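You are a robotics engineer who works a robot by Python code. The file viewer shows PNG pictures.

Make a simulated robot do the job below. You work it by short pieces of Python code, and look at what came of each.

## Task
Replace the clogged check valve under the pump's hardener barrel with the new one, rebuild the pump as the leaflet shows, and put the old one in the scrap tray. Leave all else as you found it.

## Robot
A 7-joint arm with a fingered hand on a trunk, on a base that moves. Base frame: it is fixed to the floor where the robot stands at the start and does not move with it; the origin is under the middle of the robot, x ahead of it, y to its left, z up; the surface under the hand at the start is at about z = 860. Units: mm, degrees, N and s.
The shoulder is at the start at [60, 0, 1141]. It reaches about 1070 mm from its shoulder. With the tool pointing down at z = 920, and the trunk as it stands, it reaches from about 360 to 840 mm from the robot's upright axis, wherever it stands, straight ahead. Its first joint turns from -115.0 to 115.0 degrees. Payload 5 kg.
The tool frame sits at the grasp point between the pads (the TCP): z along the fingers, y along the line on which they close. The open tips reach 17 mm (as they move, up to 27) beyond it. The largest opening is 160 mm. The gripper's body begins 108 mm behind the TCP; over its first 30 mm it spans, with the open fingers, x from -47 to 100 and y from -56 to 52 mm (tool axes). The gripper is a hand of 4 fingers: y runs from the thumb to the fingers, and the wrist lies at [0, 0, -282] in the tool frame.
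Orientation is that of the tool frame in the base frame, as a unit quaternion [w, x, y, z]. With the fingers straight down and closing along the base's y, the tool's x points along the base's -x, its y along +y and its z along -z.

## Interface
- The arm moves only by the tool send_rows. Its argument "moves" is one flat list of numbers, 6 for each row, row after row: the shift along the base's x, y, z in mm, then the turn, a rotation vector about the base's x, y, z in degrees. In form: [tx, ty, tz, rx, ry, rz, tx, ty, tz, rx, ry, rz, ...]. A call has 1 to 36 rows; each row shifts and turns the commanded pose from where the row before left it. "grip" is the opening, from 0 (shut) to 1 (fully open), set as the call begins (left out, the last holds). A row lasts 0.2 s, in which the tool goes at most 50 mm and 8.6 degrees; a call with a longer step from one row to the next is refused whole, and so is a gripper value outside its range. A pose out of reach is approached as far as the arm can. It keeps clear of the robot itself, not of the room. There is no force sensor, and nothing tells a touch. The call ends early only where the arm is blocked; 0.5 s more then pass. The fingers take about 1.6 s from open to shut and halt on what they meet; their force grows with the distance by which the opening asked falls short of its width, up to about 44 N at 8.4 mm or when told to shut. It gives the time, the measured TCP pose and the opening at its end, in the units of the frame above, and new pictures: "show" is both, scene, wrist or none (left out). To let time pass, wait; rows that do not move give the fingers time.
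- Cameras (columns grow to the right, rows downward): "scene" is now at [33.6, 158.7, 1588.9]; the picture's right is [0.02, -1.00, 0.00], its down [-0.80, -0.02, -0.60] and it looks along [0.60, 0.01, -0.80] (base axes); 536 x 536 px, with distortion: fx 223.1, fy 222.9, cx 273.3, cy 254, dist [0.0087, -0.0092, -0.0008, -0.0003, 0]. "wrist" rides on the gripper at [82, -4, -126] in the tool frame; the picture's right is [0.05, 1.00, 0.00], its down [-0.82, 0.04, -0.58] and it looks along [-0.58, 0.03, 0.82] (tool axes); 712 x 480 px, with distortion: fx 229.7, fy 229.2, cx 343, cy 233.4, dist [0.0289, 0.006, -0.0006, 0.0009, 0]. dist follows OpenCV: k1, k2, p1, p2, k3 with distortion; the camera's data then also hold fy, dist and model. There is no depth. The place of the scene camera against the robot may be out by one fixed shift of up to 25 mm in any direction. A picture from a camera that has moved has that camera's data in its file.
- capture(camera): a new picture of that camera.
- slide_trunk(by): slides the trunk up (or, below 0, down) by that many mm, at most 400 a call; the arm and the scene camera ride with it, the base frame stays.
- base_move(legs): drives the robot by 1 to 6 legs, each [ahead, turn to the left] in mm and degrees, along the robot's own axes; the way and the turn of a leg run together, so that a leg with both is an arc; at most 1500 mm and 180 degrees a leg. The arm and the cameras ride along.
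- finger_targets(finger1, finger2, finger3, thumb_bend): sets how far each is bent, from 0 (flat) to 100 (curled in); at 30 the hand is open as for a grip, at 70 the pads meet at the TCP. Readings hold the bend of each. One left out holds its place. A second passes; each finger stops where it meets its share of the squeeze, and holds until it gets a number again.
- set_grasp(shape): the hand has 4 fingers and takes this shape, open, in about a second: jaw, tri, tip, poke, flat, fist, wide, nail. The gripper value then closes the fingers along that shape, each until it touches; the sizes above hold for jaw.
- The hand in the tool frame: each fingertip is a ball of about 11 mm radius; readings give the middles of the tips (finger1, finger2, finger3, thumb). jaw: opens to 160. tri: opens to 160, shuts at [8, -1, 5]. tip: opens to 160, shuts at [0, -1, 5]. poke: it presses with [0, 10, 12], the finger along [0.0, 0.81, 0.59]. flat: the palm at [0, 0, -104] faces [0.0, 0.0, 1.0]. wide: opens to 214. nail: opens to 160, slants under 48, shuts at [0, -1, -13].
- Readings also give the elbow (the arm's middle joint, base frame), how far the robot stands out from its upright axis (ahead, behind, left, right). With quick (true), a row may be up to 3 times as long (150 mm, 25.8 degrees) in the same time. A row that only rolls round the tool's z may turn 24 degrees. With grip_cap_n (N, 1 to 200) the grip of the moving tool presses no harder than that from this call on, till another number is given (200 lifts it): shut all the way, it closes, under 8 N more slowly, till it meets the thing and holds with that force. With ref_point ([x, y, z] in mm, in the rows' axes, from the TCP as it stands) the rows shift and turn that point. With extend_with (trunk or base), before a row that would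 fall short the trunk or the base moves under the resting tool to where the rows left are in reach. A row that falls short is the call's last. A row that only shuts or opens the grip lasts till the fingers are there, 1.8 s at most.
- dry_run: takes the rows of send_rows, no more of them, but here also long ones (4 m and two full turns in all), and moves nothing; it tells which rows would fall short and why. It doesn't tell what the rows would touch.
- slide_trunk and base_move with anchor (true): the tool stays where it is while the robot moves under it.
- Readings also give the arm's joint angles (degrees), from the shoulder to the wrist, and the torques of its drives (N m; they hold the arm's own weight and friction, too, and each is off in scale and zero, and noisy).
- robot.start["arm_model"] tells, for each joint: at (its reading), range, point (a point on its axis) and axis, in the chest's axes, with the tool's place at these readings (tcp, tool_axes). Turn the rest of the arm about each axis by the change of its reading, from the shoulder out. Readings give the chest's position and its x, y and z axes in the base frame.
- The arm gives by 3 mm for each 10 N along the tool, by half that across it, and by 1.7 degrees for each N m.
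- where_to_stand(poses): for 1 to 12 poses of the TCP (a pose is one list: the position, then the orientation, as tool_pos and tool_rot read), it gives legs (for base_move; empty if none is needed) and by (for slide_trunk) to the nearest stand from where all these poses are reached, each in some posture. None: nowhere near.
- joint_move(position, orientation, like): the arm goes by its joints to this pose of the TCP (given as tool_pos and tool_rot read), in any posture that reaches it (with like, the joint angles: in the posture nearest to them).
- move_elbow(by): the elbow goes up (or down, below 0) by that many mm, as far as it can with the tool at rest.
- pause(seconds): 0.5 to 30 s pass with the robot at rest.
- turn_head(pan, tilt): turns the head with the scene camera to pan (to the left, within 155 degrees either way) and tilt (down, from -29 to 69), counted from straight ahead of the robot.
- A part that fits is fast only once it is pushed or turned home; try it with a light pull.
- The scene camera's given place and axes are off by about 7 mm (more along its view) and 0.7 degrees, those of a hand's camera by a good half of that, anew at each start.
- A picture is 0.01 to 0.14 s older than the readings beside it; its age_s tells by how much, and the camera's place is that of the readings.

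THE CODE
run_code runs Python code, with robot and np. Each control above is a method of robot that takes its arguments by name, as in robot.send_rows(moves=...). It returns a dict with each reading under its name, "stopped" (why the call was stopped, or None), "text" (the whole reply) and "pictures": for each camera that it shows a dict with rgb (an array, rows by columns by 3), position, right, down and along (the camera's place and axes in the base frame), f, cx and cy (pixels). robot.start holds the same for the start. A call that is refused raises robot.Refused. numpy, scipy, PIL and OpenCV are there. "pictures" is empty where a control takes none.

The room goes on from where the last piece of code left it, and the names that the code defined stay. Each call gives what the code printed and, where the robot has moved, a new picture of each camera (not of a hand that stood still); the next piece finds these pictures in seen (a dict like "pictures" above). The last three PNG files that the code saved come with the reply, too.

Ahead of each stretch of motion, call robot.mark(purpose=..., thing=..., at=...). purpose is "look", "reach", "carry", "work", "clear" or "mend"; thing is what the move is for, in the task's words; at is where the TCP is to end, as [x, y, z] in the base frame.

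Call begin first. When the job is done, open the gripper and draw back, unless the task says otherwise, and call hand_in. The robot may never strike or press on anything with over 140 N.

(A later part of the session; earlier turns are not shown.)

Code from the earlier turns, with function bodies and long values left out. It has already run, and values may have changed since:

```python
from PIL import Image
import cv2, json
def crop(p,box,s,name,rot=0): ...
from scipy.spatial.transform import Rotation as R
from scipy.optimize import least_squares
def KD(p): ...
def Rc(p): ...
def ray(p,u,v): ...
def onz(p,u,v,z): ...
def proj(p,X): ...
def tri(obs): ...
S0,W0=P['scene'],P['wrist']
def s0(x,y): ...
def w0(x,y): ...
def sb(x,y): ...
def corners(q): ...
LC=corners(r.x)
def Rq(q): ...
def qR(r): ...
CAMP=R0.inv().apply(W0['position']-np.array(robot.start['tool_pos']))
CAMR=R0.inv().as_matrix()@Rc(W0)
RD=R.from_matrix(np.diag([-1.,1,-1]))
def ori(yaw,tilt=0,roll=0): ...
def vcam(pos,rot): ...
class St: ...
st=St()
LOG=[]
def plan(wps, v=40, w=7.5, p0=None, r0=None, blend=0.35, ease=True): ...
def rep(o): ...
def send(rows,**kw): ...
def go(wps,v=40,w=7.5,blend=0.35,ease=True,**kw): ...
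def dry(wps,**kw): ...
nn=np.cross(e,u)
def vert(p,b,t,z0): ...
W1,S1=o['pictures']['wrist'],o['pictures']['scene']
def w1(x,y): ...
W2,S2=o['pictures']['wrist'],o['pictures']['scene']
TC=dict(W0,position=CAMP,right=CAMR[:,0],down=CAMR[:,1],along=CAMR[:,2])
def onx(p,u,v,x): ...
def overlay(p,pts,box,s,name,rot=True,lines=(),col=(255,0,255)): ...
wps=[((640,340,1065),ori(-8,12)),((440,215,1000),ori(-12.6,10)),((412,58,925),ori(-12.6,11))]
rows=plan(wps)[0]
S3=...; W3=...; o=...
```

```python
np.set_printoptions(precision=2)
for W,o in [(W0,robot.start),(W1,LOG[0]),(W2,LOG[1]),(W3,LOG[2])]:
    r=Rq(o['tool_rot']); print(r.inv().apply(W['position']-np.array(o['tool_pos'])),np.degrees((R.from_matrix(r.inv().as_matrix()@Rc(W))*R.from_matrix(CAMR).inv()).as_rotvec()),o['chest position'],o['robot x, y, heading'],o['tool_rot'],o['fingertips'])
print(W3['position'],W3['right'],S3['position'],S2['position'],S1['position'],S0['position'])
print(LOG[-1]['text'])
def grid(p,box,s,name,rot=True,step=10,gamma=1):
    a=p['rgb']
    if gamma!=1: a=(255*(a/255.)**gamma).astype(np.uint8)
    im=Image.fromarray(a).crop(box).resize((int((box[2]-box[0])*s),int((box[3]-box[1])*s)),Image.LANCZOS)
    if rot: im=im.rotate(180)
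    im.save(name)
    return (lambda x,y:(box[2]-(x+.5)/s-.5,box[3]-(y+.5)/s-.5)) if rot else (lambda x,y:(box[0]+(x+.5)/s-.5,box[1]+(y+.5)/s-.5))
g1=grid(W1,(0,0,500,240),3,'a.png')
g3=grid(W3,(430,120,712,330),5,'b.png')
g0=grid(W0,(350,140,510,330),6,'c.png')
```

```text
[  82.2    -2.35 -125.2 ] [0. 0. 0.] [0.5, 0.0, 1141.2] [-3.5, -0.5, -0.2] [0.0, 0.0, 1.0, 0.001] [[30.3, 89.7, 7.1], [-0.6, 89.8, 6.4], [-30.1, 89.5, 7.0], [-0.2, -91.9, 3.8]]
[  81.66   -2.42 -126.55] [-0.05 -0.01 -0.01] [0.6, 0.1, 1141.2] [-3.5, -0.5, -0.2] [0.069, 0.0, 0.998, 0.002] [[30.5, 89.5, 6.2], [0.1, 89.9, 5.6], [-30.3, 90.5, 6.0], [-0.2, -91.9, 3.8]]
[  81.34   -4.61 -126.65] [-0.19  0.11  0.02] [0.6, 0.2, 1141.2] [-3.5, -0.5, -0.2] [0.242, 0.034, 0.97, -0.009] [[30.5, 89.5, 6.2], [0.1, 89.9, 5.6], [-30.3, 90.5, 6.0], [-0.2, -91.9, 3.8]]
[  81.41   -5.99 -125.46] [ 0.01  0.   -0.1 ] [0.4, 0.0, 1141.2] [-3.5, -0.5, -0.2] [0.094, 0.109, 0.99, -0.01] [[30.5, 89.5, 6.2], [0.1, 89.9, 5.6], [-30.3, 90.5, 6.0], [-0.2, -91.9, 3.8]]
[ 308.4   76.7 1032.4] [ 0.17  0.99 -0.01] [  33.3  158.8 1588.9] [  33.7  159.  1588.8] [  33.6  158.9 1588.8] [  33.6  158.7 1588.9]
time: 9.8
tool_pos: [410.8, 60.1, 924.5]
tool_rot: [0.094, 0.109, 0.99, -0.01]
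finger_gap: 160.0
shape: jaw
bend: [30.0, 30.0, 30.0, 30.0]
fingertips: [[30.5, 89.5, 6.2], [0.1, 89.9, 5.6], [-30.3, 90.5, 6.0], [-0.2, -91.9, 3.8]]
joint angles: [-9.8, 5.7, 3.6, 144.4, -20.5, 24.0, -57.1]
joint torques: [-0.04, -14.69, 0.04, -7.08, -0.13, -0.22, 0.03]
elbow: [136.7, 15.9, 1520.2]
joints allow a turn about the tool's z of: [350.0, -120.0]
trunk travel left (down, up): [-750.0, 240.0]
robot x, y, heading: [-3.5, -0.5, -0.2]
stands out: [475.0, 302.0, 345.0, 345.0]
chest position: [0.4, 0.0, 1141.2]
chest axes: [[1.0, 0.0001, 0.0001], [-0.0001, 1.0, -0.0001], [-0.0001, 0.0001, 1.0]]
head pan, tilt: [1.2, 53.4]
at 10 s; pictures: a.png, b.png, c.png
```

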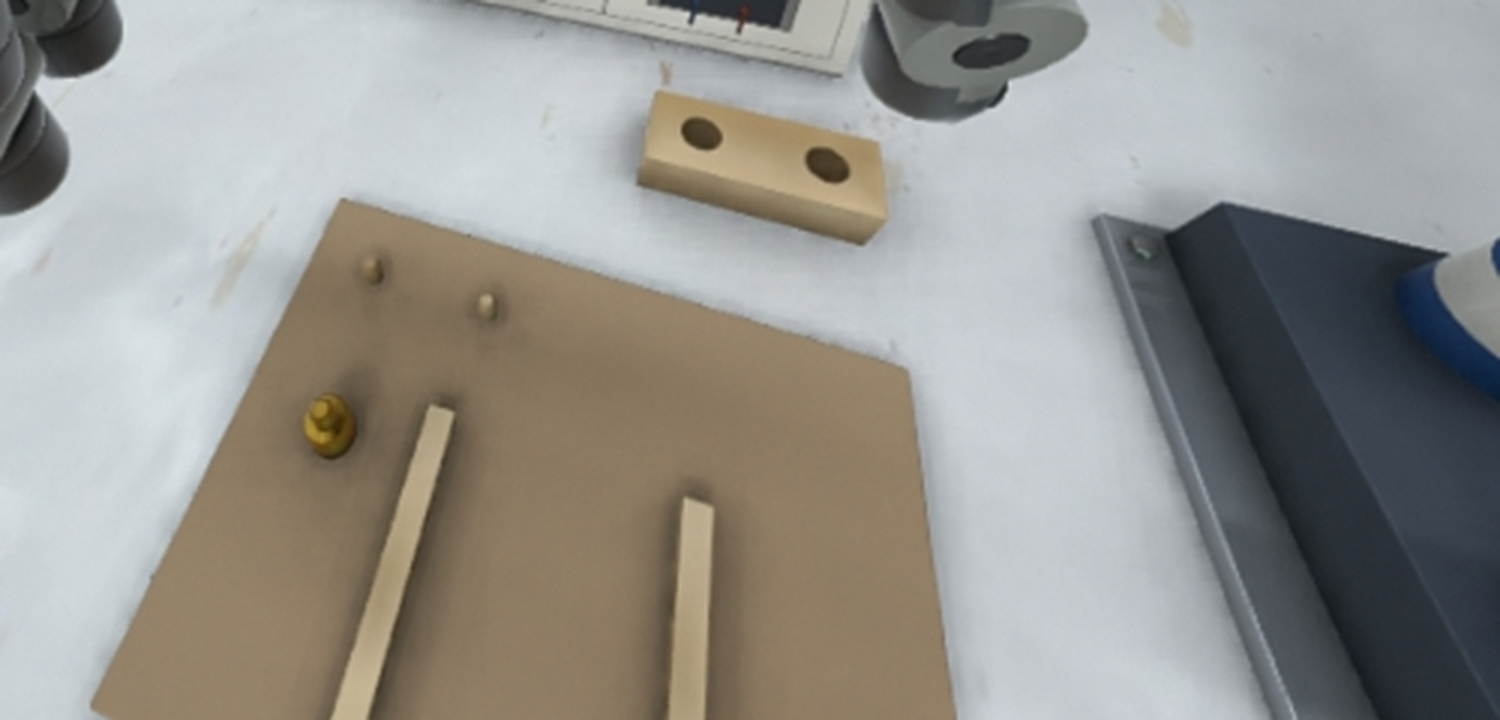

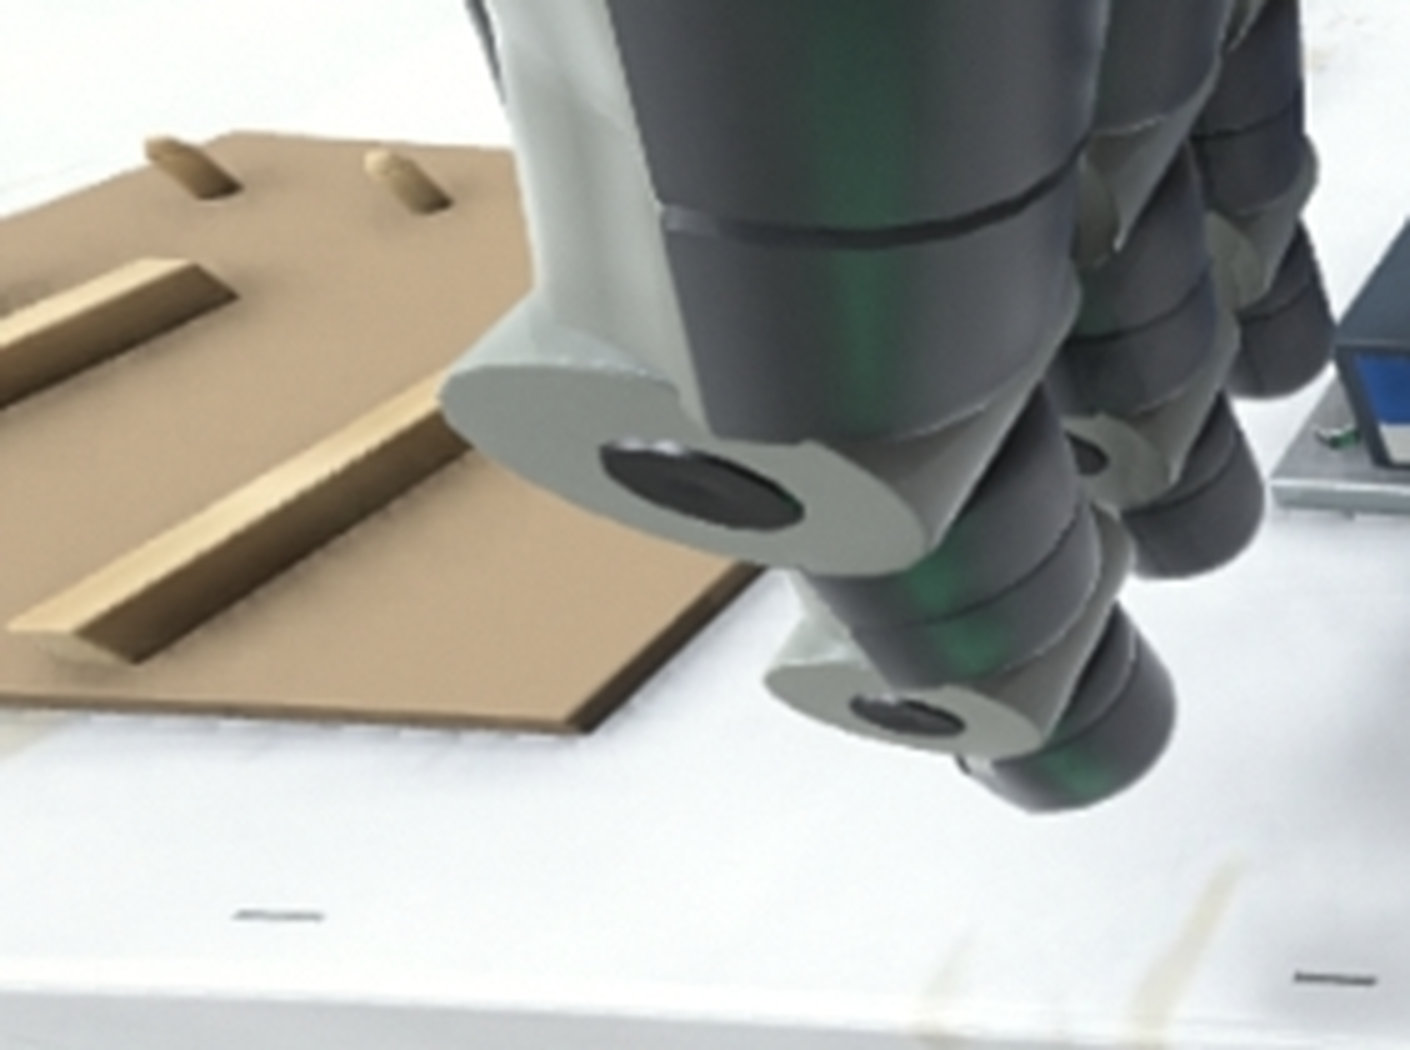

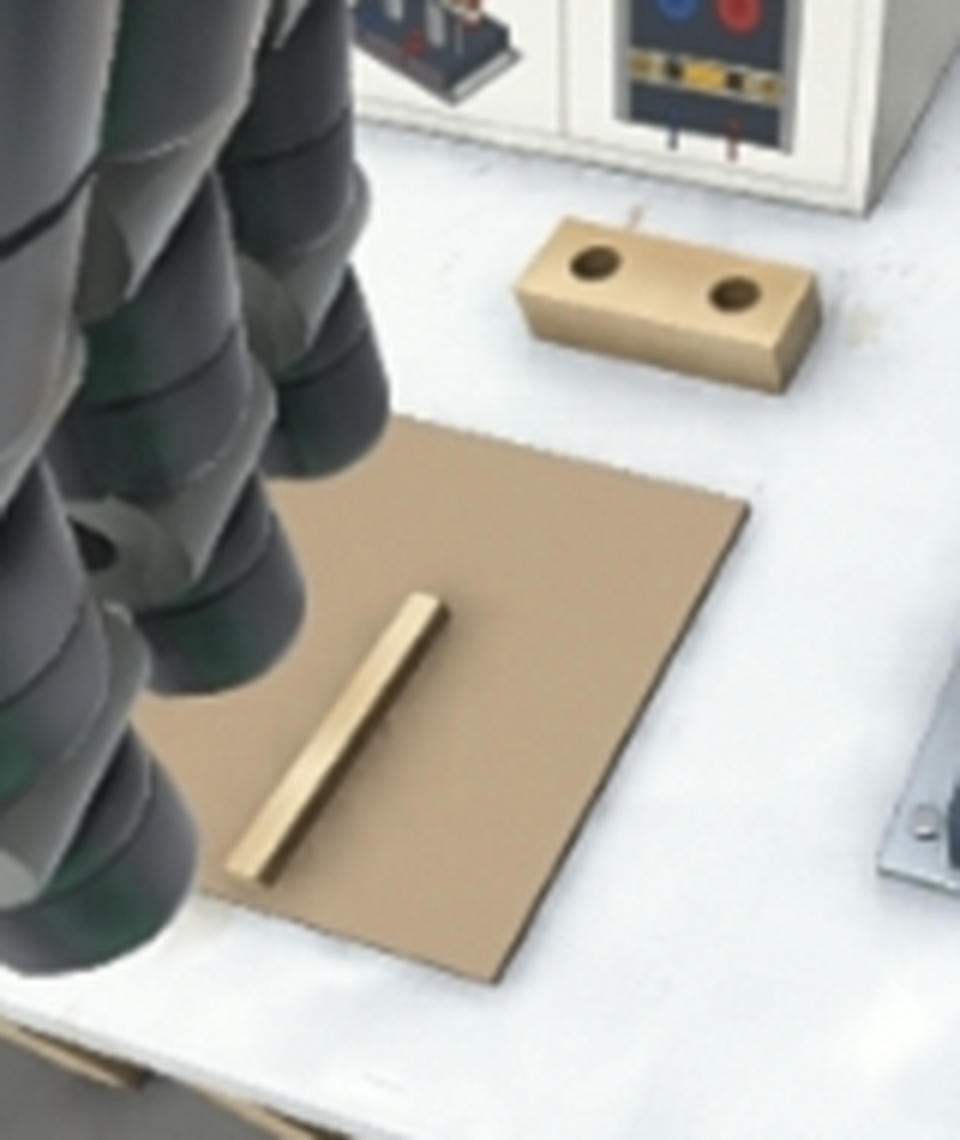

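```python
CAMP0=np.array([81.7,-3.9,-126.0])
def orth(M): U,_,V=np.linalg.svd(M); return U@V
CAMR=orth(CAMR)
def toolof(W):
    r=R.from_matrix(orth(Rc(W))@CAMR.T); return np.array(W['position'])-r.apply(CAMP0),r
for W in (W0,W1,W2,W3): p,r=toolof(W); print(p,np.degrees((r*RD.inv()).as_rotvec()))
def mk(box,s): return lambda x,y:(box[2]-(x+.5)/s-.5,box[3]-(y+.5)/s-.5)
p0=mk((195,130,375,350),6); p3=mk((200,180,480,460),4.5); l1=mk((230,280,450,440),6); l2=mk((230,180,460,340),6)
VIEW={0:W0,1:W1,2:W2,3:W3}
OBS={
'matFL':[(1,g1(343,198)),(3,g3(233,131))],
'matFR':[(1,g1(909,369)),(0,g0(748,503))],
'matNR':[(3,g3(568,722)),(0,g0(493,979))],
'sLf1':[(1,g1(430,404)),(3,g3(147,258))],'sLf2':[(1,g1(455,410)),(3,g3(190,260))],
'sRf1':[(1,g1(684,497)),(0,g0(414,592))],'sRf2':[(1,g1(714,505)),(0,g0(440,597))],
'sRn1':[(3,g3(8,628)),(0,g0(224,868))],'sRn2':[(3,g3(73,631)),(0,g0(254,876))],
'hole1':[(1,g1(701,133)),(0,g0(595,263))],'hole2':[(1,g1(827,164)),(0,g0(735,294))],
'blkFL':[(1,g1(656,91)),(0,g0(566,217))],'blkFR':[(1,g1(879,142)),(0,g0(815,270))],
'blkNLb':[(1,g1(638,184)),(0,g0(530,334))],'blkNRb':[(1,g1(864,244)),(0,g0(782,393))],
'leafBR':[(1,g1(842,76)),(0,g0(866,215)),(3,p3(137,574))],
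'peg1':[(1,g1(370,262)),(3,g3(160,143))],'peg2':[(1,g1(485,298)),(3,g3(380,155))],
'bpNL':[(0,p0(68,986)),(3,p3(101,1016))],
'screwNL':[(0,p0(116,941)),(3,p3(156,972))],
'bodyNL':[(0,p0(143,945)),(3,p3(157,895))],
'bodyFL':[(0,p0(322,432)),(3,p3(386,542)),(1,g1(1224,203))],
'label':[(0,p0(540,1063)),(3,p3(670,934))],
'spB':[(0,p0(400,887)),(3,p3(458,720))],'spR':[(0,p0(771,990)),(3,p3(913,738))],
'holeB':[(0,p0(482,578)),(3,p3(481,317))],'holeR':[(0,p0(872,664)),(3,p3(943,322))],
'tieL':[(0,p0(271,741)),(3,p3(329,722))],'tieR':[(0,p0(931,910)),(3,p3(1061,755))],
}
# leaflet features between W1 and W2 by SIFT
sift=cv2.SIFT_create()
def match(A,B,ma,mb,s=3):
    out=[]
    ks=[]
    for W,m in((A,ma),(B,mb)):
        g=cv2.resize(cv2.cvtColor(W['rgb'],cv2.COLOR_RGB2GRAY),None,fx=s,fy=s,interpolation=cv2.INTER_CUBIC)
        mm=np.zeros_like(g); mm[m[1]*s:m[3]*s,m[0]*s:m[2]*s]=255
        ks.append(sift.detectAndCompute(g,mm))
    for m,n in cv2.BFMatcher().knnMatch(ks[0][1],ks[1][1],k=2):
        if m.distance<.7*n.distance:
            a=(np.array(ks[0][0][m.queryIdx].pt)+.25)/s-.5; b=(np.array(ks[1][0][m.trainIdx].pt)+.25)/s-.5
            X,er=tri([(A,*a),(B,*b)])
            if np.abs(er).max()<2 and abs((X-LC[3])@nn-10)<20: out.append((a,b,X))
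    return out
m12=match(W1,W2,(225,230,440,440),(60,0,570,360)); m02=match(W0,W2,(362,295,440,445),(40,0,400,360)); print(len(m12),len(m02))
for i,(a,b,X) in enumerate(m12[::max(1,len(m12)//25)]): OBS['L%d'%i]=[(1,a),(2,b)]
for i,(a,b,X) in enumerate(m02[::max(1,len(m02)//10)]): OBS['M%d'%i]=[(0,a),(2,b)]
CAL=np.zeros(6)
def cw(W,c=None):
    c=CAL if c is None else c
    p,r=toolof(W); M=(r*R.from_rotvec(np.radians(c[3:6]))).as_matrix()@CAMR
    return dict(W,position=p+r.apply(CAMP0+c[:3]),right=M[:,0],down=M[:,1],along=M[:,2])
def bundle(extra=None):
    def res(c):
        V={k:cw(W,c) for k,W in VIEW.items()}; r=[]
        for n,ob in OBS.items():
            X,_=tri([(V[k],*uv) for k,uv in ob])
            for k,uv in ob: r+=list((proj(V[k],X)[0]-uv)/.4)
        r+=list(c[:3]/2.5)+list(c[3:6]/.3)
        if extra: r+=list(extra(c,V))
        return np.array(r)
    s=least_squares(res,CAL,loss='soft_l1',diff_step=None,x_scale=[1,1,1,.1,.1,.1],jac='3-point')
    print('cal',s.x,'sd',np.sqrt(np.diag(np.linalg.inv(s.jac.T@s.jac))),'rms',np.sqrt(np.mean(s.fun**2))*.4); return s.x
CAL=bundle()
PT={}
for n,ob in OBS.items():
    PT[n],er=tri([(cw(VIEW[k]),*uv) for k,uv in ob])
    if n[0] not in 'LM': print(n,PT[n],er)
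```

```text
[ 418.2   121.55 1105.81] [0.11 0.   0.  ]
[ 619.58  385.31 1049.38] [ 0.28 -7.92  0.01]
[ 849.24  379.49 1046.9 ] [ -0.85 -27.9   -3.91]
[410.73  58.1  924.01] [ -1.17 -10.8  -12.43]
130 21
cal [-0.5  -3.67  6.67 -0.38  0.11 -0.05] sd [1.35 2.3  2.84 0.14 0.19 0.04] rms 0.29191165659339563
matFL [677.91 445.41 862.65] [[0.3, -0.3], [-0.5, 0.2]]
matFR [616.54 213.67 865.34] [[0.3, -0.8], [-0.2, 0.4]]
matNR [454.71 257.49 861.12] [[-0.2, 0.1], [0.1, -0.1]]
sLf1 [592.54 395.83 872.75] [[-0.0, 0.1], [0.1, -0.0]]
sLf2 [590.57 386.82 873.15] [[0.2, -0.3], [-0.5, 0.2]]
sRf1 [569.16 308.29 874.46] [[0.1, -0.3], [-0.1, 0.1]]
sRf2 [567.24 299.18 875.51] [[0.2, -0.5], [-0.2, 0.2]]
sRn1 [478.7  333.12 872.32] [[0.9, -0.4], [-0.2, 0.2]]
sRn2 [476.73 324.44 872.15] [[0.6, -0.3], [-0.2, 0.1]]
hole1 [707.4  280.17 884.93] [[0.2, -0.4], [-0.1, 0.3]]
hole2 [694.01 227.52 884.96] [[0.2, -0.4], [-0.1, 0.3]]
blkFL [732.44 296.98 883.42] [[0.0, -0.1], [-0.0, 0.1]]
blkFR [706.99 200.86 885.3 ] [[0.1, -0.3], [-0.1, 0.2]]
blkNLb [692.71 306.69 862.31] [[0.1, -0.1], [-0.0, 0.1]]
blkNRb [669.04 210.62 861.43] [[0.1, -0.3], [-0.1, 0.2]]
leafBR [764.55 190.72 860.96] [[0.6, -0.4], [-0.1, -0.2], [-0.2, 0.7]]
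peg1 [642.95 425.68 875.49] [[0.1, -0.1], [-0.1, 0.0]]
peg2 [630.46 377.02 876.28] [[-0.1, 0.1], [0.2, -0.1]]
bpNL [489.69 156.74 866.35] [[-0.5, 0.3], [1.0, -0.5]]
screwNL [502.73 145.67 867.18] [[0.2, -0.1], [-0.3, 0.2]]
bodyNL [487.75 135.05 898.75] [[-0.3, 0.1], [0.6, -0.3]]
bodyFL [677.44  88.09 898.35] [[-0.4, 0.2], [0.3, 0.2], [0.6, -0.6]]
label [462.06  36.03 896.85] [[-0.4, -0.0], [0.7, -0.1]]
spB [491.19  72.52 929.99] [[-0.6, 0.1], [1.0, -0.3]]
spR [468.36  -8.75 931.85] [[-0.4, -0.1], [0.6, -0.1]]
holeB [542.55  58.99 983.74] [[-0.2, 0.0], [0.4, -0.1]]
holeR [521.24 -22.77 984.47] [[-0.6, -0.1], [0.9, -0.2]]
tieL [550.78 103.2  900.56] [[-0.4, 0.1], [0.6, -0.2]]
tieR [505.97 -65.81 901.81] [[-0.4, -0.1], [0.6, -0.0]]
at 10 s; pictures: none, as the robot has not moved
```

```python
YAW=-14.6; PC=np.array([531.9,18.1,0])
def axes():
    y=np.radians(YAW); return np.array([np.cos(y),np.sin(y),0]),np.array([-np.sin(y),np.cos(y),0])
def PF(a,l,z): A,L=axes(); return PC+a*A+l*L+np.array([0,0,z])
def toPF(X): A,L=axes(); d=np.array(X)-PC; return np.array([d@A,d@L,d[2]])
def ona(p,u,v,a):
    A,L=axes(); d=ray(p,u,v); o=np.array(p['position']); return toPF(o+d*(a-(o-PC)@A)/(d@A))
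def onl(p,u,v,l):
    A,L=axes(); d=ray(p,u,v); o=np.array(p['position']); return toPF(o+d*(l-(o-PC)@L)/(d@L))
def onzp(p,u,v,z): return toPF(onz(p,u,v,z))
c0,c3=cw(W0),cw(W3)
for n in PT:
    if n[0] not in 'LM': print(n,toPF(PT[n]))
print('knob top',ona(c0,*p0(558,258),0),'widest',ona(c0,*p0(474,290),0),ona(c0,*p0(637,295),0),'neck',ona(c0,*p0(474,395),0),ona(c0,*p0(586,400),0))
print('nut top',ona(c0,*p0(288,492),0),ona(c0,*p0(224,488),0),ona(c0,*p0(354,498),0))
print('nut W3',ona(c3,*p3(303,200),0),ona(c3,*p3(314,272),0),ona(c3,*p3(280,305),0))
print('plate',onzp(c0,*p0(195,578),984),onzp(c0,*p0(400,497),984),onzp(c0,*p0(960,762),984),onzp(c0,*p0(960,615),984),onzp(c3,*p3(700,347),984),onzp(c3,*p3(700,297),984),ona(c3,*p3(700,410),-18))
for z in (1025,1030,1035): print('yoke',z,onzp(c0,*p0(431,345),z),onzp(c0,*p0(404,424),z))
print(ona(c0,*p0(398,460),-12),ona(c3,*p3(1000,15),-12))
print('barrel',ona(c3,*p3(412,410),0),ona(c3,*p3(571,410),0),ona(c3,*p3(836,420),0),ona(c3,*p3(1007,420),0))
print('rod',ona(c3,*p3(455,310),0),ona(c3,*p3(503,310),0),ona(c3,*p3(920,310),0),ona(c3,*p3(972,310),0),'hole',ona(c3,*p3(908,322),0),ona(c3,*p3(979,324),0))
print('tie',ona(c3,*p3(242,402),0),ona(c3,*p3(278,402),0))
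print('res base',onzp(c3,*p3(648,590),899),onzp(c3,*p3(752,595),899),onzp(c3,*p3(580,622),899),onzp(c3,*p3(810,630),899))
for a in (85,95): print('lid',ona(c0,*p0(460,180),a),ona(c0,*p0(710,185),a),ona(c0,*p0(597,112),a))
```

```text
matFL [ 33.59 450.32 862.65]
matFR [ 32.61 210.59 865.34]
matNR [-135.04  212.21  861.12]
sLf1 [-36.54 380.82 872.75]
sLf2 [-36.16 371.6  873.15]
sRf1 [-37.09 290.21 874.46]
sRf2 [-36.65 280.91 875.51]
sRn1 [-130.89  291.44  872.32]
sRn2 [-130.61  282.54  872.15]
hole1 [103.77 297.84 884.93]
hole2 [104.09 243.52 884.96]
blkFL [123.76 320.42 883.42]
blkFR [123.37 221.   885.3 ]
blkNLb [ 82.87 319.81 862.31]
blkNRb [ 84.18 220.87 861.43]
leafBR [181.63 225.69 860.96]
peg1 [  4.72 422.41 875.49]
peg2 [  4.9  372.17 876.28]
bpNL [-75.8  123.52 866.35]
screwNL [-60.38 116.1  867.18]
bodyNL [-72.2  102.04 898.75]
bodyFL [123.19 104.41 898.35]
label [-72.11  -0.25 896.85]
spB [-53.11  42.41 929.99]
spR [-54.72 -42.   931.85]
holeB [ -0.01  42.26 983.74]
holeR [ -0.01 -42.24 984.47]
tieL [ -3.18  87.11 900.56]
tieR [ -3.94 -87.74 901.81]
knob top [   0.     43.84 1070.28] widest [  -0.     57.07 1060.39] [   0.     29.   1065.72] neck [   0.     53.03 1035.97] [   0.     32.07 1040.29]
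nut top [  0.    88.95 997.33] [  0.   103.96 993.99] [  -0.     73.95 1000.07]
nut W3 [ -0.    72.21 999.87] [  0.    72.43 989.73] [ -0.    80.04 984.54]
plate [-19.65 104.8  984.  ] [ 18.72  65.78 984.  ] [-20.29 -59.28 984.  ] [ 19.93 -59.36 984.  ] [-19.46   0.41 984.  ] [ 22.33   1.68 984.  ] [-18.    -0.18 974.23]
yoke 1025 [  25.01   65.36 1025.  ] [  -0.36   65.66 1025.  ]
yoke 1030 [  19.08   64.82 1030.  ] [  -5.67   65.11 1030.  ]
yoke 1035 [  13.14   64.27 1035.  ] [ -10.97   64.55 1035.  ]
[ -12.     64.45 1026.18] [ -12.    -40.27 1023.17]
barrel [ -0.    57.24 968.15] [  0.    25.39 969.14] [ -0.   -26.31 968.73] [  0.   -58.5  969.32]
rod [  0.    46.75 984.76] [  0.   37.7 985. ] [  0.   -38.48 986.35] [  0.   -47.63 986.44] hole [  0.   -36.73 984.55] [  0.   -49.39 984.38]
tie [  0.    91.63 968.3 ] [  0.    84.25 968.58]
res base [ 90.44  14.19 899.  ] [ 89.75 -17.54 899.  ] [ 65.32  32.33 899.  ] [ 66.37 -33.98 899.  ]
lid [  85.     70.93 1024.79] [  85.     15.37 1034.26] [  85.     43.73 1047.11]
lid [  95.     71.86 1018.06] [  95.     14.43 1027.85] [  95.     43.74 1041.13]
at 10 s; pictures: none, as the robot has not moved
```

```python
YR=YAW+70; YB=YAW+90
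robot.mark(purpose='reach',thing='left knob',at=[round(x) for x in PF(0,42.2,1072)])
o=robot.set_grasp(shape='tip'); print(o['text'])
c1=cw(W1); print('valve',onzp(c1,*g1(331,436),863), [onzp(c1,*g1(321,409),z) for z in (890,895,900)])
for wps in ([(PF(-110,30,1060),ori(10,3)),(PF(-50,40,1130),ori(40)),(PF(0,42,1125),ori(YR))],
            [(PF(-110,30,1060),ori(10,3)),(PF(0,0,1125),ori(YB)),(PF(0,0,990),None)],
            [(PF(-110,30,1060),ori(10,3)),(PF(0,-88,1125),ori(YR)),(PF(0,-88,1000),None),(PF(0,-42,920),None)]):
    dry(wps)
```

```text
time: 10.7
tool_pos: [411.1, 60.2, 924.6]
tool_rot: [0.095, 0.109, 0.989, -0.011]
finger_gap: 160.0
shape: tip
bend: [2.0, 30.0, 2.0, 28.0]
fingertips: [[30.7, 124.6, -14.0], [0.1, 89.9, 5.6], [-29.4, 124.3, -13.7], [0.3, -92.3, 4.7]]
joint angles: [-10.0, 5.7, 3.5, 144.4, -20.9, 24.1, -56.7]
joint torques: [0.38, -15.16, 0.28, -6.83, -0.17, -0.32, 0.12]
elbow: [136.7, 15.9, 1520.2]
trunk travel left (down, up): [-750.0, 240.0]
robot x, y, heading: [-3.5, -0.5, -0.2]
stands out: [478.0, 302.0, 345.0, 345.0]
chest position: [0.5, 0.0, 1141.2]
chest axes: [[1.0, 0.0, 0.0], [0.0, 1.0, -0.0001], [0.0, 0.0001, 1.0]]
head pan, tilt: [1.2, 53.4]
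valve [-55.09 413.34 863.  ] [array([-52.95, 413.83, 890.  ]), array([-53.82, 412.54, 895.  ]), array([-54.69, 411.25, 900.  ])]
11 every row is in reach
fingertips at the last pose, as now bent (base frame): [[423.0, 105.0, 1138.0], [468.0, 111.0, 1118.0], [457.0, 155.0, 1138.0], [618.0, 7.0, 1120.0]]
17 every row is in reach
fingertips at the last pose, as now bent (base frame): [[404.0, 21.0, 1003.0], [444.0, 42.0, 983.0], [419.0, 79.0, 1003.0], [621.0, -4.0, 985.0]]
16 every row is in reach
fingertips at the last pose, as now bent (base frame): [[402.0, 24.0, 934.0], [447.0, 29.0, 913.0], [436.0, 73.0, 933.0], [597.0, -75.0, 915.0]]
at 11 s; pictures: scene, wrist
```

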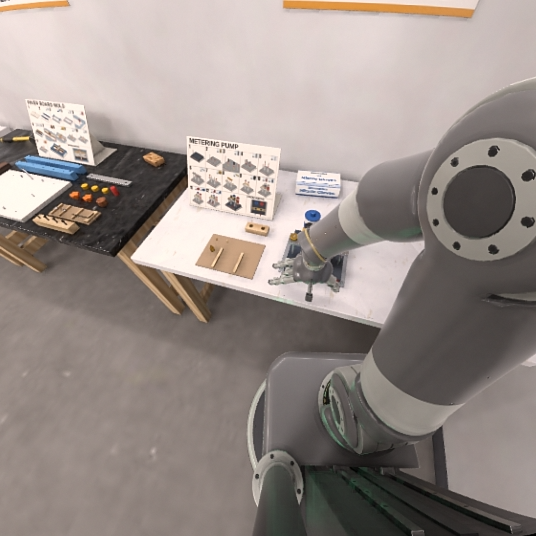

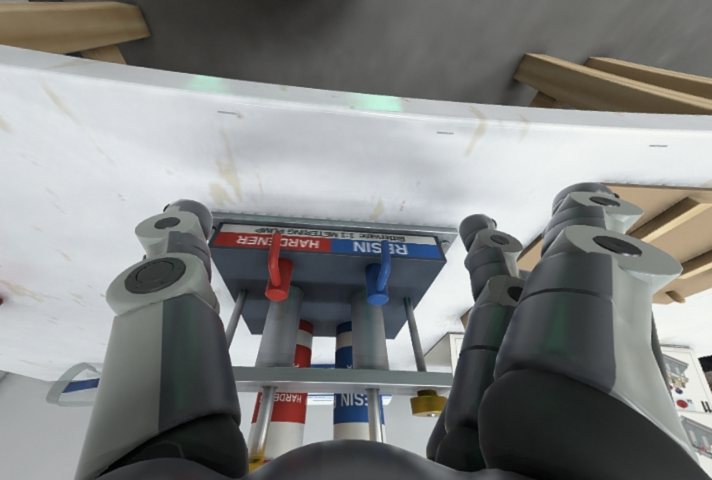

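```python
def shot(o,key=None):
    W=o['pictures']['wrist']; p,r=toolof(W)
    print('   cam-tool err',(p-st.p).round(2),np.degrees((r*st.r.inv()).as_rotvec()).round(2),'PF',toPF(p).round(1),'tips',o['fingertips'],'bend',o['bend'])
    W['tips']=np.array(o['fingertips']); W['cmd']=(st.p.copy(),st.r)
    if key is not None: VIEW[key]=W
    return W
o=go([(PF(-110,30,1060),ori(10,3)),(PF(-50,40,1130),ori(40)),(PF(0,42.2,1120),ori(YR))],grip=0.42,show='both')
W4=shot(o,4); S4=o['pictures']['scene']
g4=grid(W4,(180,20,500,340),4,'a.png')
crop(S4,(250,130,380,300),6,'b.png')
```

```text
t 13.3 pos [541.7, 60.1, 1118.9] err [-0.8  1.2 -1.1] rot err [0.1 0.3 0.3] gap 66.3 stop None
   J [-3.9, 10.4, 3.4, 102.2, -23.3, 80.0, -160.9] T [-0.1, -22.82, 0.22, -10.39, 0.12, 0.1, 0.04]
   cam-tool err [-1.58  0.07 -2.24] [0.26 0.35 0.22] PF [  -1.5   41.9 1117.8] tips [[30.2, 122.1, -12.1], [0.6, 42.9, 6.1], [-29.4, 124.3, -13.7], [0.5, -46.2, 4.7]] bend [3.0, 54.0, 2.0, 53.0]
at 13 s; pictures: scene, wrist, a.png, b.png
```

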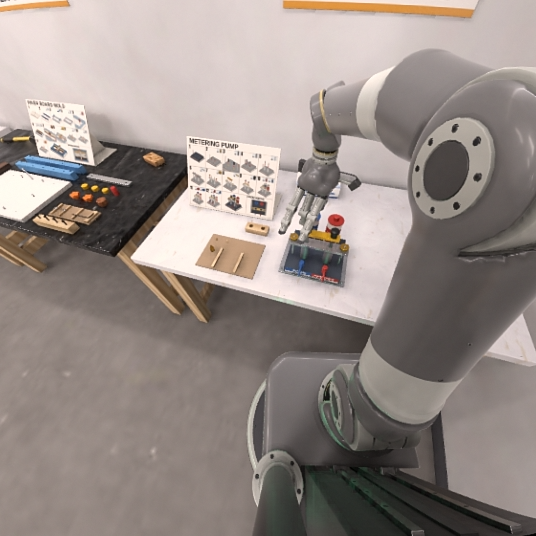

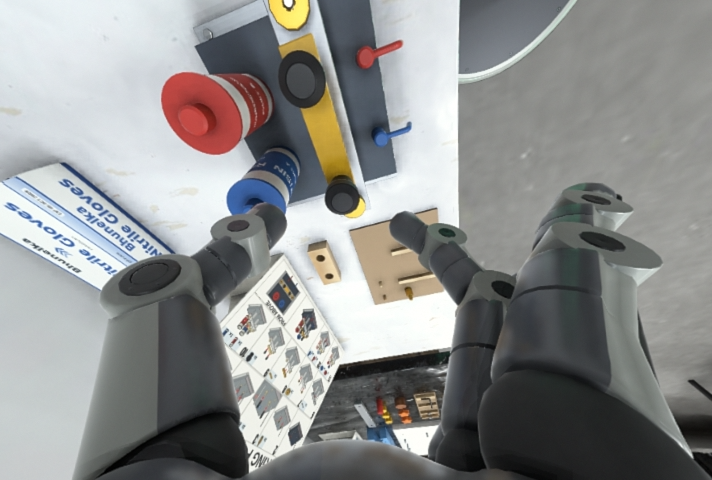

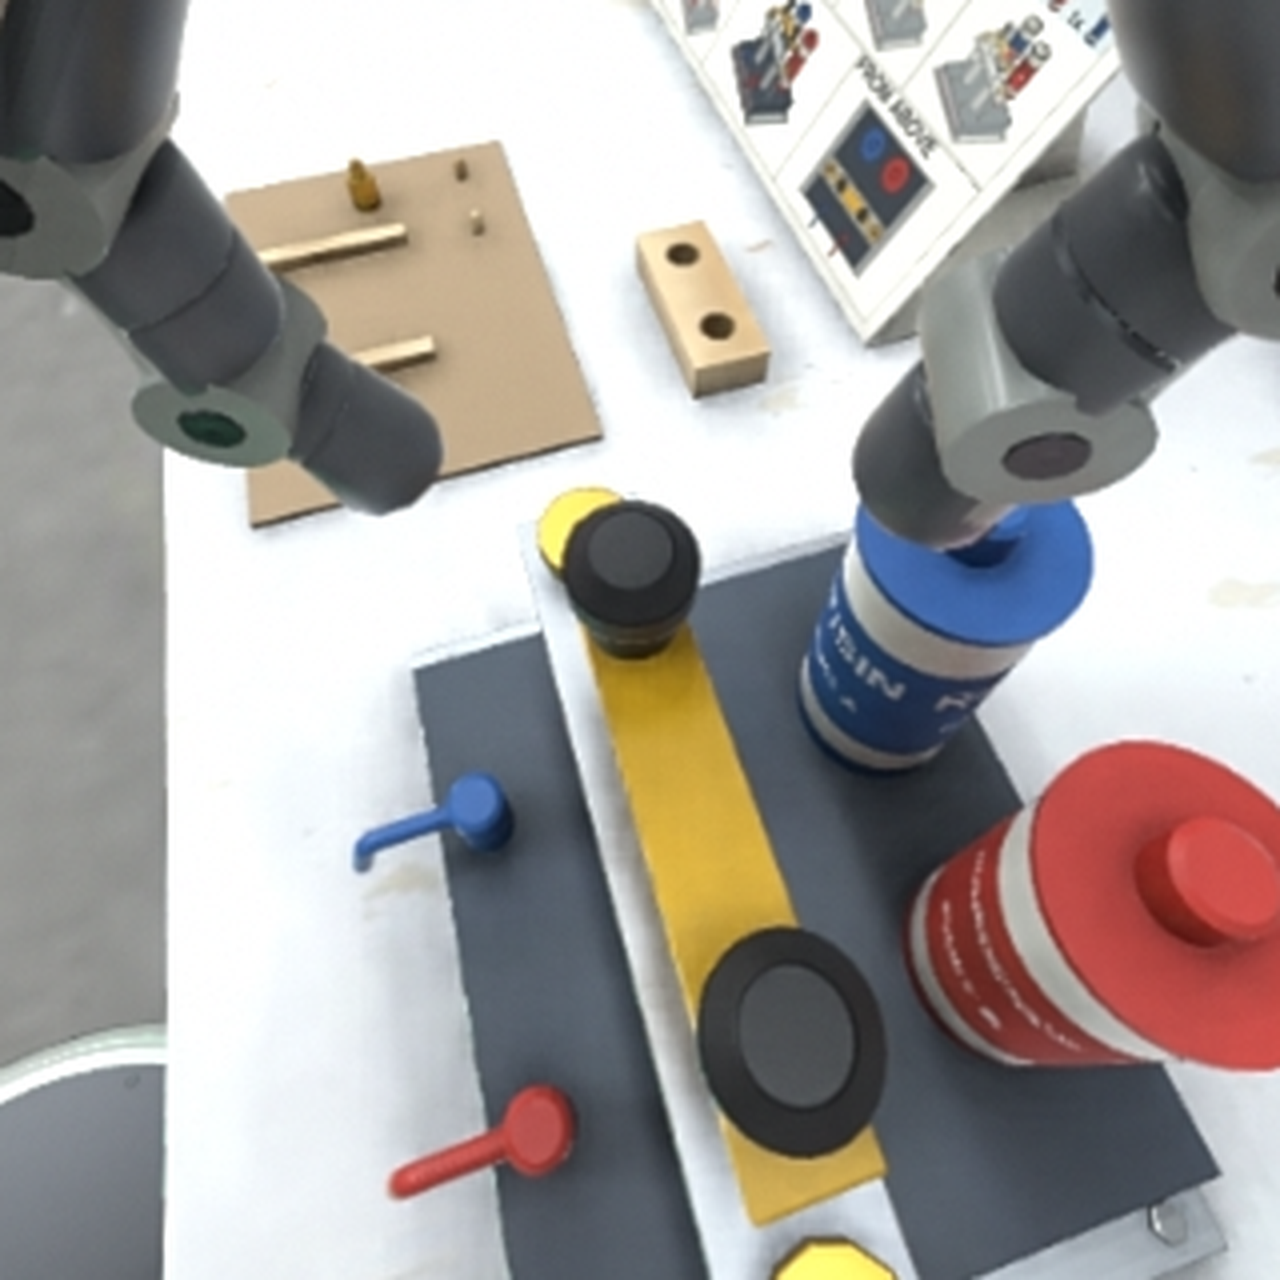

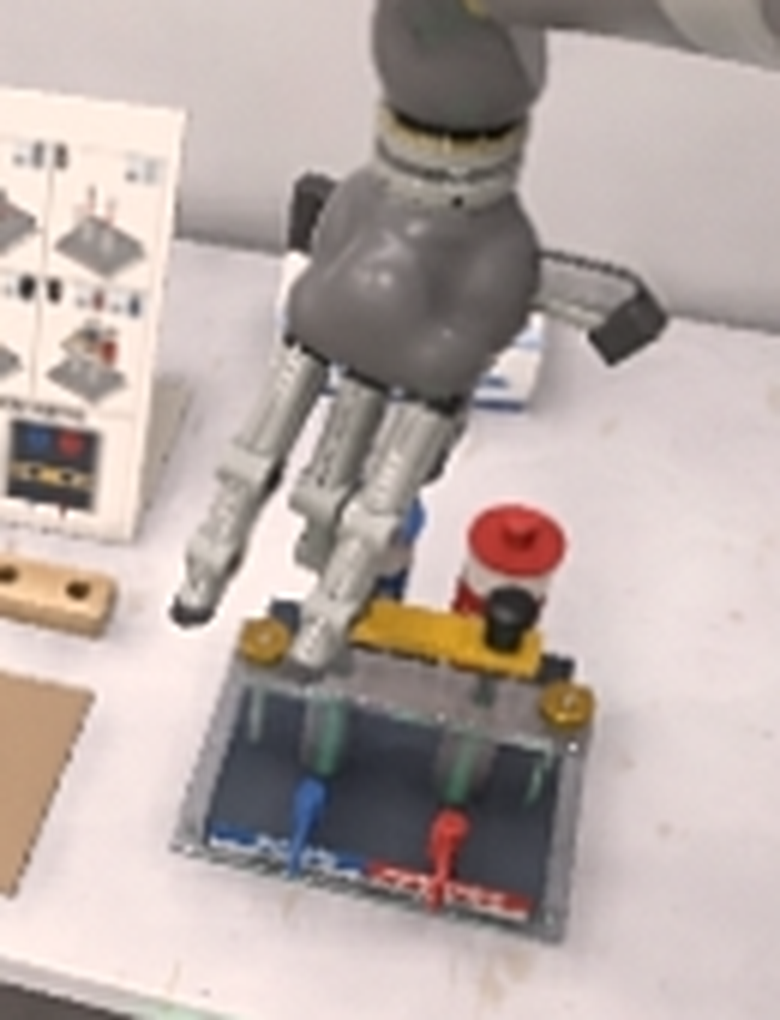

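```python
def add(k,g,d):
    for n,xy in d.items(): OBS.setdefault(n,[]).append((k,g(*xy)))
add(4,g4,dict(matFL=(498,141),matFR=(602,436),matNR=(251,524),hole1=(683,254),hole2=(716,325),blkFL=(702,221),blkFR=(770,350),blkNRb=(697,397),leafBR=(868,345),peg1=(461,163),peg2=(476,215),sLf1=(404,225),sRf1=(432,337),spB=(474,802),spR=(537,1131),bodyNL=(414,669),bodyFR=(1221,1174),knobL=(630,551),vtop=(355,162),lblue=(873,146),lred=(893,175)))
add(3,p3,dict(bodyFR=(1028,565))); add(0,p0,dict(knobL=(558,258))); add(1,g1,dict(vtop=(321,409)))
add(0,w0,dict(lblue=(306,446),lred=(339,453))); add(1,w1,dict(lblue=(835,644),lred=(885,652)))
def solve_pts(show=True):
    for n,ob in OBS.items():
        if len(ob)<2: continue
        PT[n],er=tri([(cw(VIEW[k]),*uv) for k,uv in ob])
        if show and n[0] not in 'LM': print(n,toPF(PT[n]).round(1),[k for k,_ in ob],er)
CAL=bundle(); solve_pts()
```

```text
cal [-1.6   2.23  4.34 -0.21  0.04 -0.1 ] sd [0.51 0.45 1.59 0.06 0.06 0.03] rms 0.34425519820953254
matFL [ 33.3 455.5 864.6] [1, 3, 4] [[0.2, -0.5], [0.3, 0.3], [-0.2, -0.0]]
matFR [ 33.  215.4 867.2] [1, 0, 4] [[0.4, -0.8], [-0.5, 0.3], [0.1, 0.3]]
matNR [-135.2  216.7  864.3] [3, 0, 4] [[0.6, 0.1], [0.0, -0.1], [-0.2, -0.1]]
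sLf1 [-36.4 385.9 874.2] [1, 3, 4] [[-0.3, 0.1], [-0.1, -0.4], [0.0, 0.2]]
sLf2 [-36.  376.8 874.9] [1, 3] [[0.1, -0.2], [-0.3, 0.1]]
sRf1 [-36.4 295.4 875.7] [1, 0, 4] [[0.4, 0.4], [-0.4, 0.1], [0.4, -0.0]]
sRf2 [-36.7 286.  877.9] [1, 0] [[0.2, -0.6], [-0.2, 0.2]]
sRn1 [-130.7  296.4  874.4] [3, 0] [[1.3, -0.6], [-0.3, 0.3]]
sRn2 [-130.4  287.5  874.2] [3, 0] [[1.0, -0.4], [-0.3, 0.2]]
hole1 [104.  303.1 887.3] [1, 0, 4] [[0.3, -0.4], [-0.2, 0.3], [0.1, -0.0]]
hole2 [103.5 248.8 888.4] [1, 0, 4] [[0.1, -0.6], [0.1, 0.4], [-0.1, -0.1]]
blkFL [123.3 325.6 886.2] [1, 0, 4] [[0.0, -0.3], [0.0, 0.1], [-0.1, 0.1]]
blkFR [123.4 226.2 888.1] [1, 0, 4] [[0.2, -0.4], [-0.2, 0.2], [0.0, 0.1]]
blkNLb [ 82.9 325.  864.8] [1, 0] [[0.1, -0.2], [-0.1, 0.1]]
blkNRb [ 85.4 226.  863.4] [1, 0, 4] [[0.5, 0.3], [-0.4, 0.4], [0.5, -0.2]]
leafBR [183.  231.3 863.4] [1, 0, 3, 4] [[1.1, -0.0], [-0.2, 0.1], [-0.3, 0.9], [0.6, -0.5]]
peg1 [  5.1 427.7 876.5] [1, 3, 4] [[-0.2, -0.1], [-0.7, -0.4], [0.1, 0.3]]
peg2 [  4.8 377.2 878.1] [1, 3, 4] [[-0.2, -0.1], [0.3, -0.3], [-0.1, 0.1]]
bpNL [-75.8 128.6 869.2] [0, 3] [[-0.5, 0.3], [1.0, -0.5]]
screwNL [-60.4 121.2 870.1] [0, 3] [[0.2, -0.1], [-0.3, 0.2]]
bodyNL [-70.5 108.8 900. ] [0, 3, 4] [[0.2, 0.9], [0.9, -0.4], [0.2, -1.1]]
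bodyFL [123.1 109.8 901.5] [0, 3, 1] [[-0.5, 0.3], [0.3, 0.4], [0.9, -0.7]]
label [-72.1   5.2 900.1] [0, 3] [[-0.3, -0.0], [0.5, -0.1]]
spB [-54.   47.7 933.7] [0, 3, 4] [[-0.6, -0.3], [1.0, 0.0], [-0.2, 0.1]]
spR [-54.  -36.5 934.4] [0, 3, 4] [[-0.3, 0.2], [0.5, -0.3], [0.2, -0.1]]
holeB [ -0.   47.9 986.5] [0, 3] [[-0.2, 0.0], [0.2, -0.1]]
holeR [  0.  -36.5 987.5] [0, 3] [[-0.5, -0.1], [0.7, -0.2]]
tieL [ -3.2  92.5 903.4] [0, 3] [[-0.4, 0.1], [0.6, -0.2]]
tieR [ -3.8 -82.1 905.1] [0, 3] [[-0.3, -0.1], [0.4, -0.0]]
bodyFR [123.9 -99.4 901.5] [4, 3] [[-0.4, -1.1], [0.6, 0.0]]
knobL [  -1.8   48.9 1073.6] [4, 0] [[-0.1, 1.2], [-0.6, -0.7]]
vtop [-54.1 417.6 898.1] [4, 1] [[0.0, -0.0], [-0.0, 0.1]]
lblue [211.9 314.4 925.5] [4, 0, 1] [[0.2, 0.6], [-0.6, -0.1], [0.3, -0.4]]
lred [211.9 288.8 925.6] [4, 0, 1] [[-0.2, 0.3], [0.0, 0.3], [0.1, -0.8]]
at 13 s; pictures: none, as the robot has not moved
```

```python
def cap(key=None):
    o=robot.capture(camera='wrist'); W=o['pictures']['wrist']; p,r=toolof(W)
    print('   cap err',(p-st.p).round(2),np.degrees((r*st.r.inv()).as_rotvec()).round(2),'PF',toPF(p).round(1),'age',W['age_s'],'tips',o.get('fingertips'))
    W['tips']=np.array(o.get('fingertips',st.last['fingertips'])); W['cmd']=(st.p.copy(),st.r)
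    if key is not None: VIEW[key]=W
    return W
W4b=cap()
def shift(A,B,box):
    a=cv2.cvtColor(A['rgb'],cv2.COLOR_RGB2GRAY)[box[1]:box[3],box[0]:box[2]].astype(np.float32); b=cv2.cvtColor(B['rgb'],cv2.COLOR_RGB2GRAY)[box[1]:box[3],box[0]:box[2]].astype(np.float32)
    M=np.eye(2,3,dtype=np.float32); cc,M=cv2.findTransformECC(a,b,M,cv2.MOTION_TRANSLATION,(3,100,1e-6),None,1); return M[:,2],round(cc,3)
for box in [(270,40,330,115),(320,170,370,225),(300,235,345,290),(230,300,330,400)]: print(shift(W4,W4b,box))
print(W4['age_s'],W4['position'],W4b['position'],W4['along'],W4b['along'])
```

```text
cap err [-1.58  0.07 -2.24] [0.26 0.35 0.22] PF [  -1.5   41.9 1117.8] age 0.11 tips None
(array([ 0., -0.], dtype=float32), 1.0)
(array([-0.02, -0.02], dtype=float32), 1.0)
(array([-0.01,  0.  ], dtype=float32), 0.998)
(array([-0.  ,  0.01], dtype=float32), 0.999)
0.11 [ 498.8  -11.2 1243.7] [ 498.8  -11.2 1243.7] [ 0.3   0.49 -0.82] [ 0.3   0.49 -0.82]
at 13 s; pictures: none, as the robot has not moved
```

```python
from scipy.sparse import lil_matrix
CAL=np.r_[CAL[:6],0,0,0]; DV={}
def cw(W,c=None,dv=None):
    c=CAL if c is None else c
    p,r=toolof(W)
    if dv is not None: p=p+dv[:3]; r=R.from_rotvec(np.radians(dv[3:]))*r
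    M=(r*R.from_rotvec(np.radians(c[3:6]))).as_matrix()@CAMR
    return dict(W,position=p+r.apply(CAMP0+c[:3]),right=M[:,0],down=M[:,1],along=M[:,2],f=W['f']*(1+c[6]/100),fy=W['fy']*(1+c[6]/100),cx=W['cx']+c[7],cy=W['cy']+c[8])
def cv(k): return cw(VIEW[k],None,DV.get(k))
def bundle2(sp=.5,sr=.1,sf=.5,sc=1.,spx=.35,extra=None):
    ks=list(VIEW); names=[n for n in OBS if len(OBS[n])>1]
    by={k:[(i,uv) for i,n in enumerate(names) for kk,uv in OBS[n] if kk==k] for k in ks}
    X0=np.array([tri([(cw(VIEW[k]),*uv) for k,uv in OBS[n]])[0] for n in names])
    nk=len(ks)
    def res(x):
        c=x[:9]; dv=x[9:9+6*nk].reshape(-1,6); X=X0+x[9+6*nk:].reshape(-1,3); r=[]
        for j,k in enumerate(ks):
            if by[k]: r.append(((proj(cw(VIEW[k],c,dv[j]),X[[i for i,_ in by[k]]])-[uv for _,uv in by[k]])/spx).ravel())
        r+=[c[:3]/2.5,c[3:6]/.3,[c[6]/sf],c[7:9]/sc,(dv[:,:3]/sp).ravel(),(dv[:,3:]/sr).ravel()]
        if extra: r.append(extra(c))
        return np.concatenate(r)
    s=least_squares(res,np.r_[CAL,np.zeros(6*nk+3*len(names))],loss='soft_l1',f_scale=2.,max_nfev=30)
    print('cal',s.x[:9],'\nsd ',np.sqrt(np.diag(np.linalg.inv(s.jac.T@s.jac)))[:9],'cost',round(s.cost,1))
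    dv=s.x[9:9+6*nk].reshape(-1,6); print(dv)
    return s.x[:9],dict(zip(ks,dv)),dict(zip(names,X0+s.x[9+6*nk:].reshape(-1,3)))
for kw in (dict(sp=.02,sr=.005,sf=2,sc=4),dict(sp=1,sr=.15,sf=.01,sc=.01),dict(sp=.7,sr=.12,sf=1,sc=2)):
    c,dv,pt=bundle2(**kw); print({n:toPF(pt[n]).round(1).tolist() for n in('knobL','holeB','holeR','matFR','leafBR')})
```

```text
cal [ 0.14  1.86  9.22 -0.41  0.25 -0.2   0.17  0.91 -1.94] 
sd  [0.85 0.45 1.96 0.06 0.12 0.04 0.24 0.35 0.46] cost 84.7
[[ 0.   -0.01  0.   -0.   -0.   -0.  ]
 [-0.    0.01 -0.01  0.    0.    0.  ]
 [ 0.   -0.01  0.   -0.   -0.   -0.  ]
 [ 0.    0.01 -0.    0.   -0.    0.  ]
 [-0.    0.    0.   -0.    0.    0.  ]]
{'knobL': [-1.8, 48.3, 1068.2], 'holeB': [0.3, 47.5, 981.6], 'holeR': [0.2, -36.9, 982.5], 'matFR': [33.5, 215.4, 863.5], 'leafBR': [183.3, 230.9, 859.7]}
cal [-1.28  1.4   1.86 -0.43  0.06 -0.16  0.   -0.   -0.  ] 
sd  [1.26 1.3  2.39 0.16 0.14 0.13 0.01 0.01 0.01] cost 46.0
[[-0.11 -0.89 -0.4   0.    0.01  0.04]
 [-0.37 -0.09 -0.98  0.05  0.01  0.02]
 [ 0.63 -0.11  0.4   0.03 -0.02 -0.01]
 [ 0.19  0.82  0.11 -0.06 -0.01 -0.02]
 [-0.32  0.25  0.83 -0.    0.07  0.02]]
{'knobL': [-2.4, 48.3, 1076.0], 'holeB': [-1.4, 48.0, 989.3], 'holeR': [-1.1, -36.3, 990.0], 'matFR': [32.1, 215.9, 869.4], 'leafBR': [180.7, 231.5, 866.3]}
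cal [-0.54  0.67  2.24 -0.39  0.05 -0.11  0.25 -0.83 -0.25] 
sd  [1.27 1.16 2.36 0.14 0.16 0.12 0.34 0.55 0.69] cost 46.4
[[-0.14 -0.95 -0.12 -0.02  0.03  0.03]
 [-0.19 -0.23 -1.04  0.05  0.02  0.  ]
 [ 0.4   0.06  0.3   0.03 -0.01 -0.01]
 [ 0.07  0.91  0.12 -0.03 -0.04 -0.01]
 [-0.13  0.19  0.6   0.01  0.03  0.01]]
{'knobL': [-2.0, 48.0, 1075.2], 'holeB': [-1.4, 47.8, 988.6], 'holeR': [-1.1, -36.6, 989.4], 'matFR': [31.8, 215.9, 869.1], 'leafBR': [180.4, 231.7, 865.8]}
at 13 s; pictures: none, as the robot has not moved
```

```python
CAL=np.array([-0.8,1.5,4.0,-0.4,0.05,-0.15,0,0,0.])
CAL,DV,PT=bundle2(sp=.7,sr=.06,sf=.01,sc=.01,extra=lambda c:[(c[2]-5)/2.])
for n in PT:
    if n[0] not in 'LM': print(n,toPF(PT[n]).round(1),end='; ')
def tcam(W): return cw(dict(W,position=CAMP0,right=CAMR[:,0],down=CAMR[:,1],along=CAMR[:,2]))
def ball(cam,X,r):
    d=np.array(X)-cam['position'];D=np.linalg.norm(d);d/=D;a=np.cross(d,[0,1,0.1]);a/=np.linalg.norm(a);b=np.cross(d,a);t=np.linspace(0,2*np.pi,40)[:,None]
    return np.array(X)-d*r*r/D+r*np.sqrt(1-r*r/D/D)*(np.cos(t)*a+np.sin(t)*b)
tc=tcam(W4)
overlay(tc,W4['tips'],(200,160,520,320),4.5,'a.png',lines=[ball(tc,t,11) for t in W4['tips']])
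tc=tcam(W1); tp=[[30.5, 89.5, 6.2], [0.1, 89.9, 5.6], [-30.3, 90.5, 6.0], [-0.2, -91.9, 3.8]]
overlay(tc,tp,(140,150,560,300),3.5,'b.png',lines=[ball(tc,t,11) for t in tp])
for n,u_,v_,x in [('f2 DIP',448,233,11),('f2 PIP',504,289,13),('th IP',238,226,12),('th MP',151,277,14)]: print(n,onx(tc,u_,v_,x))
```

```text
cal [-1.16  1.5   4.11 -0.43  0.03 -0.15  0.   -0.   -0.  ] 
sd  [0.94 0.97 1.62 0.11 0.1  0.09 0.01 0.01 0.01] cost 48.4
[[ 0.   -0.87 -0.29 -0.   -0.    0.01]
 [-0.25  0.01 -0.83  0.02  0.01 -0.  ]
 [ 0.33 -0.08  0.35  0.   -0.   -0.  ]
 [ 0.1   0.75  0.01 -0.02 -0.   -0.01]
 [-0.18  0.15  0.73  0.    0.01  0.01]]
matFL [ 31.7 455.2 866.5]; matFR [ 32.5 216.  867.2]; matNR [-136.3  216.2  865.8]; sLf1 [-37.8 386.  876.1]; sLf2 [-37.4 376.9 876.8]; sRf1 [-37.6 295.6 876.6]; sRf2 [-37.1 286.3 877.8]; sRn1 [-131.6  295.6  876.2]; sRn2 [-131.4  286.6  876.1]; hole1 [103.1 303.5 887.6]; hole2 [102.9 249.4 888.2]; blkFL [122.4 326.1 886.4]; blkFR [122.7 226.7 887.8]; blkNLb [ 82.1 325.4 864.7]; blkNRb [ 84.3 226.4 863.4]; leafBR [181.2 231.6 864.2]; peg1 [  3.2 427.4 879. ]; peg2 [  3.5 377.4 879.7]; bpNL [-76.8 128.1 870.8]; screwNL [-61.7 121.6 871.3]; bodyNL [-71.4 108.4 901.2]; bodyFL [122.5 110.4 901.4]; label [-72.8   5.4 900.5]; spB [-54.9  47.6 934.2]; spR [-54.7 -36.4 934.8]; holeB [ -1.1  47.9 987. ]; holeR [ -0.8 -36.4 987.7]; tieL [ -4.4  92.4 904.4]; tieR [ -4.3 -81.7 905.2]; bodyFR [123.3 -98.6 901.5]; knobL [  -2.3   48.3 1073.9]; vtop [-55.4 417.1 900.1]; lblue [211.1 314.6 925.5]; lred [211.3 289.3 925.4]; f2 DIP [ 11.    59.4  -18.78]
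f2 PIP [ 13.    65.05 -59.68]
th IP [ 12.   -52.55 -21.76]
th MP [ 14.   -69.18 -60.3 ]
at 13 s; pictures: a.png, b.png
```

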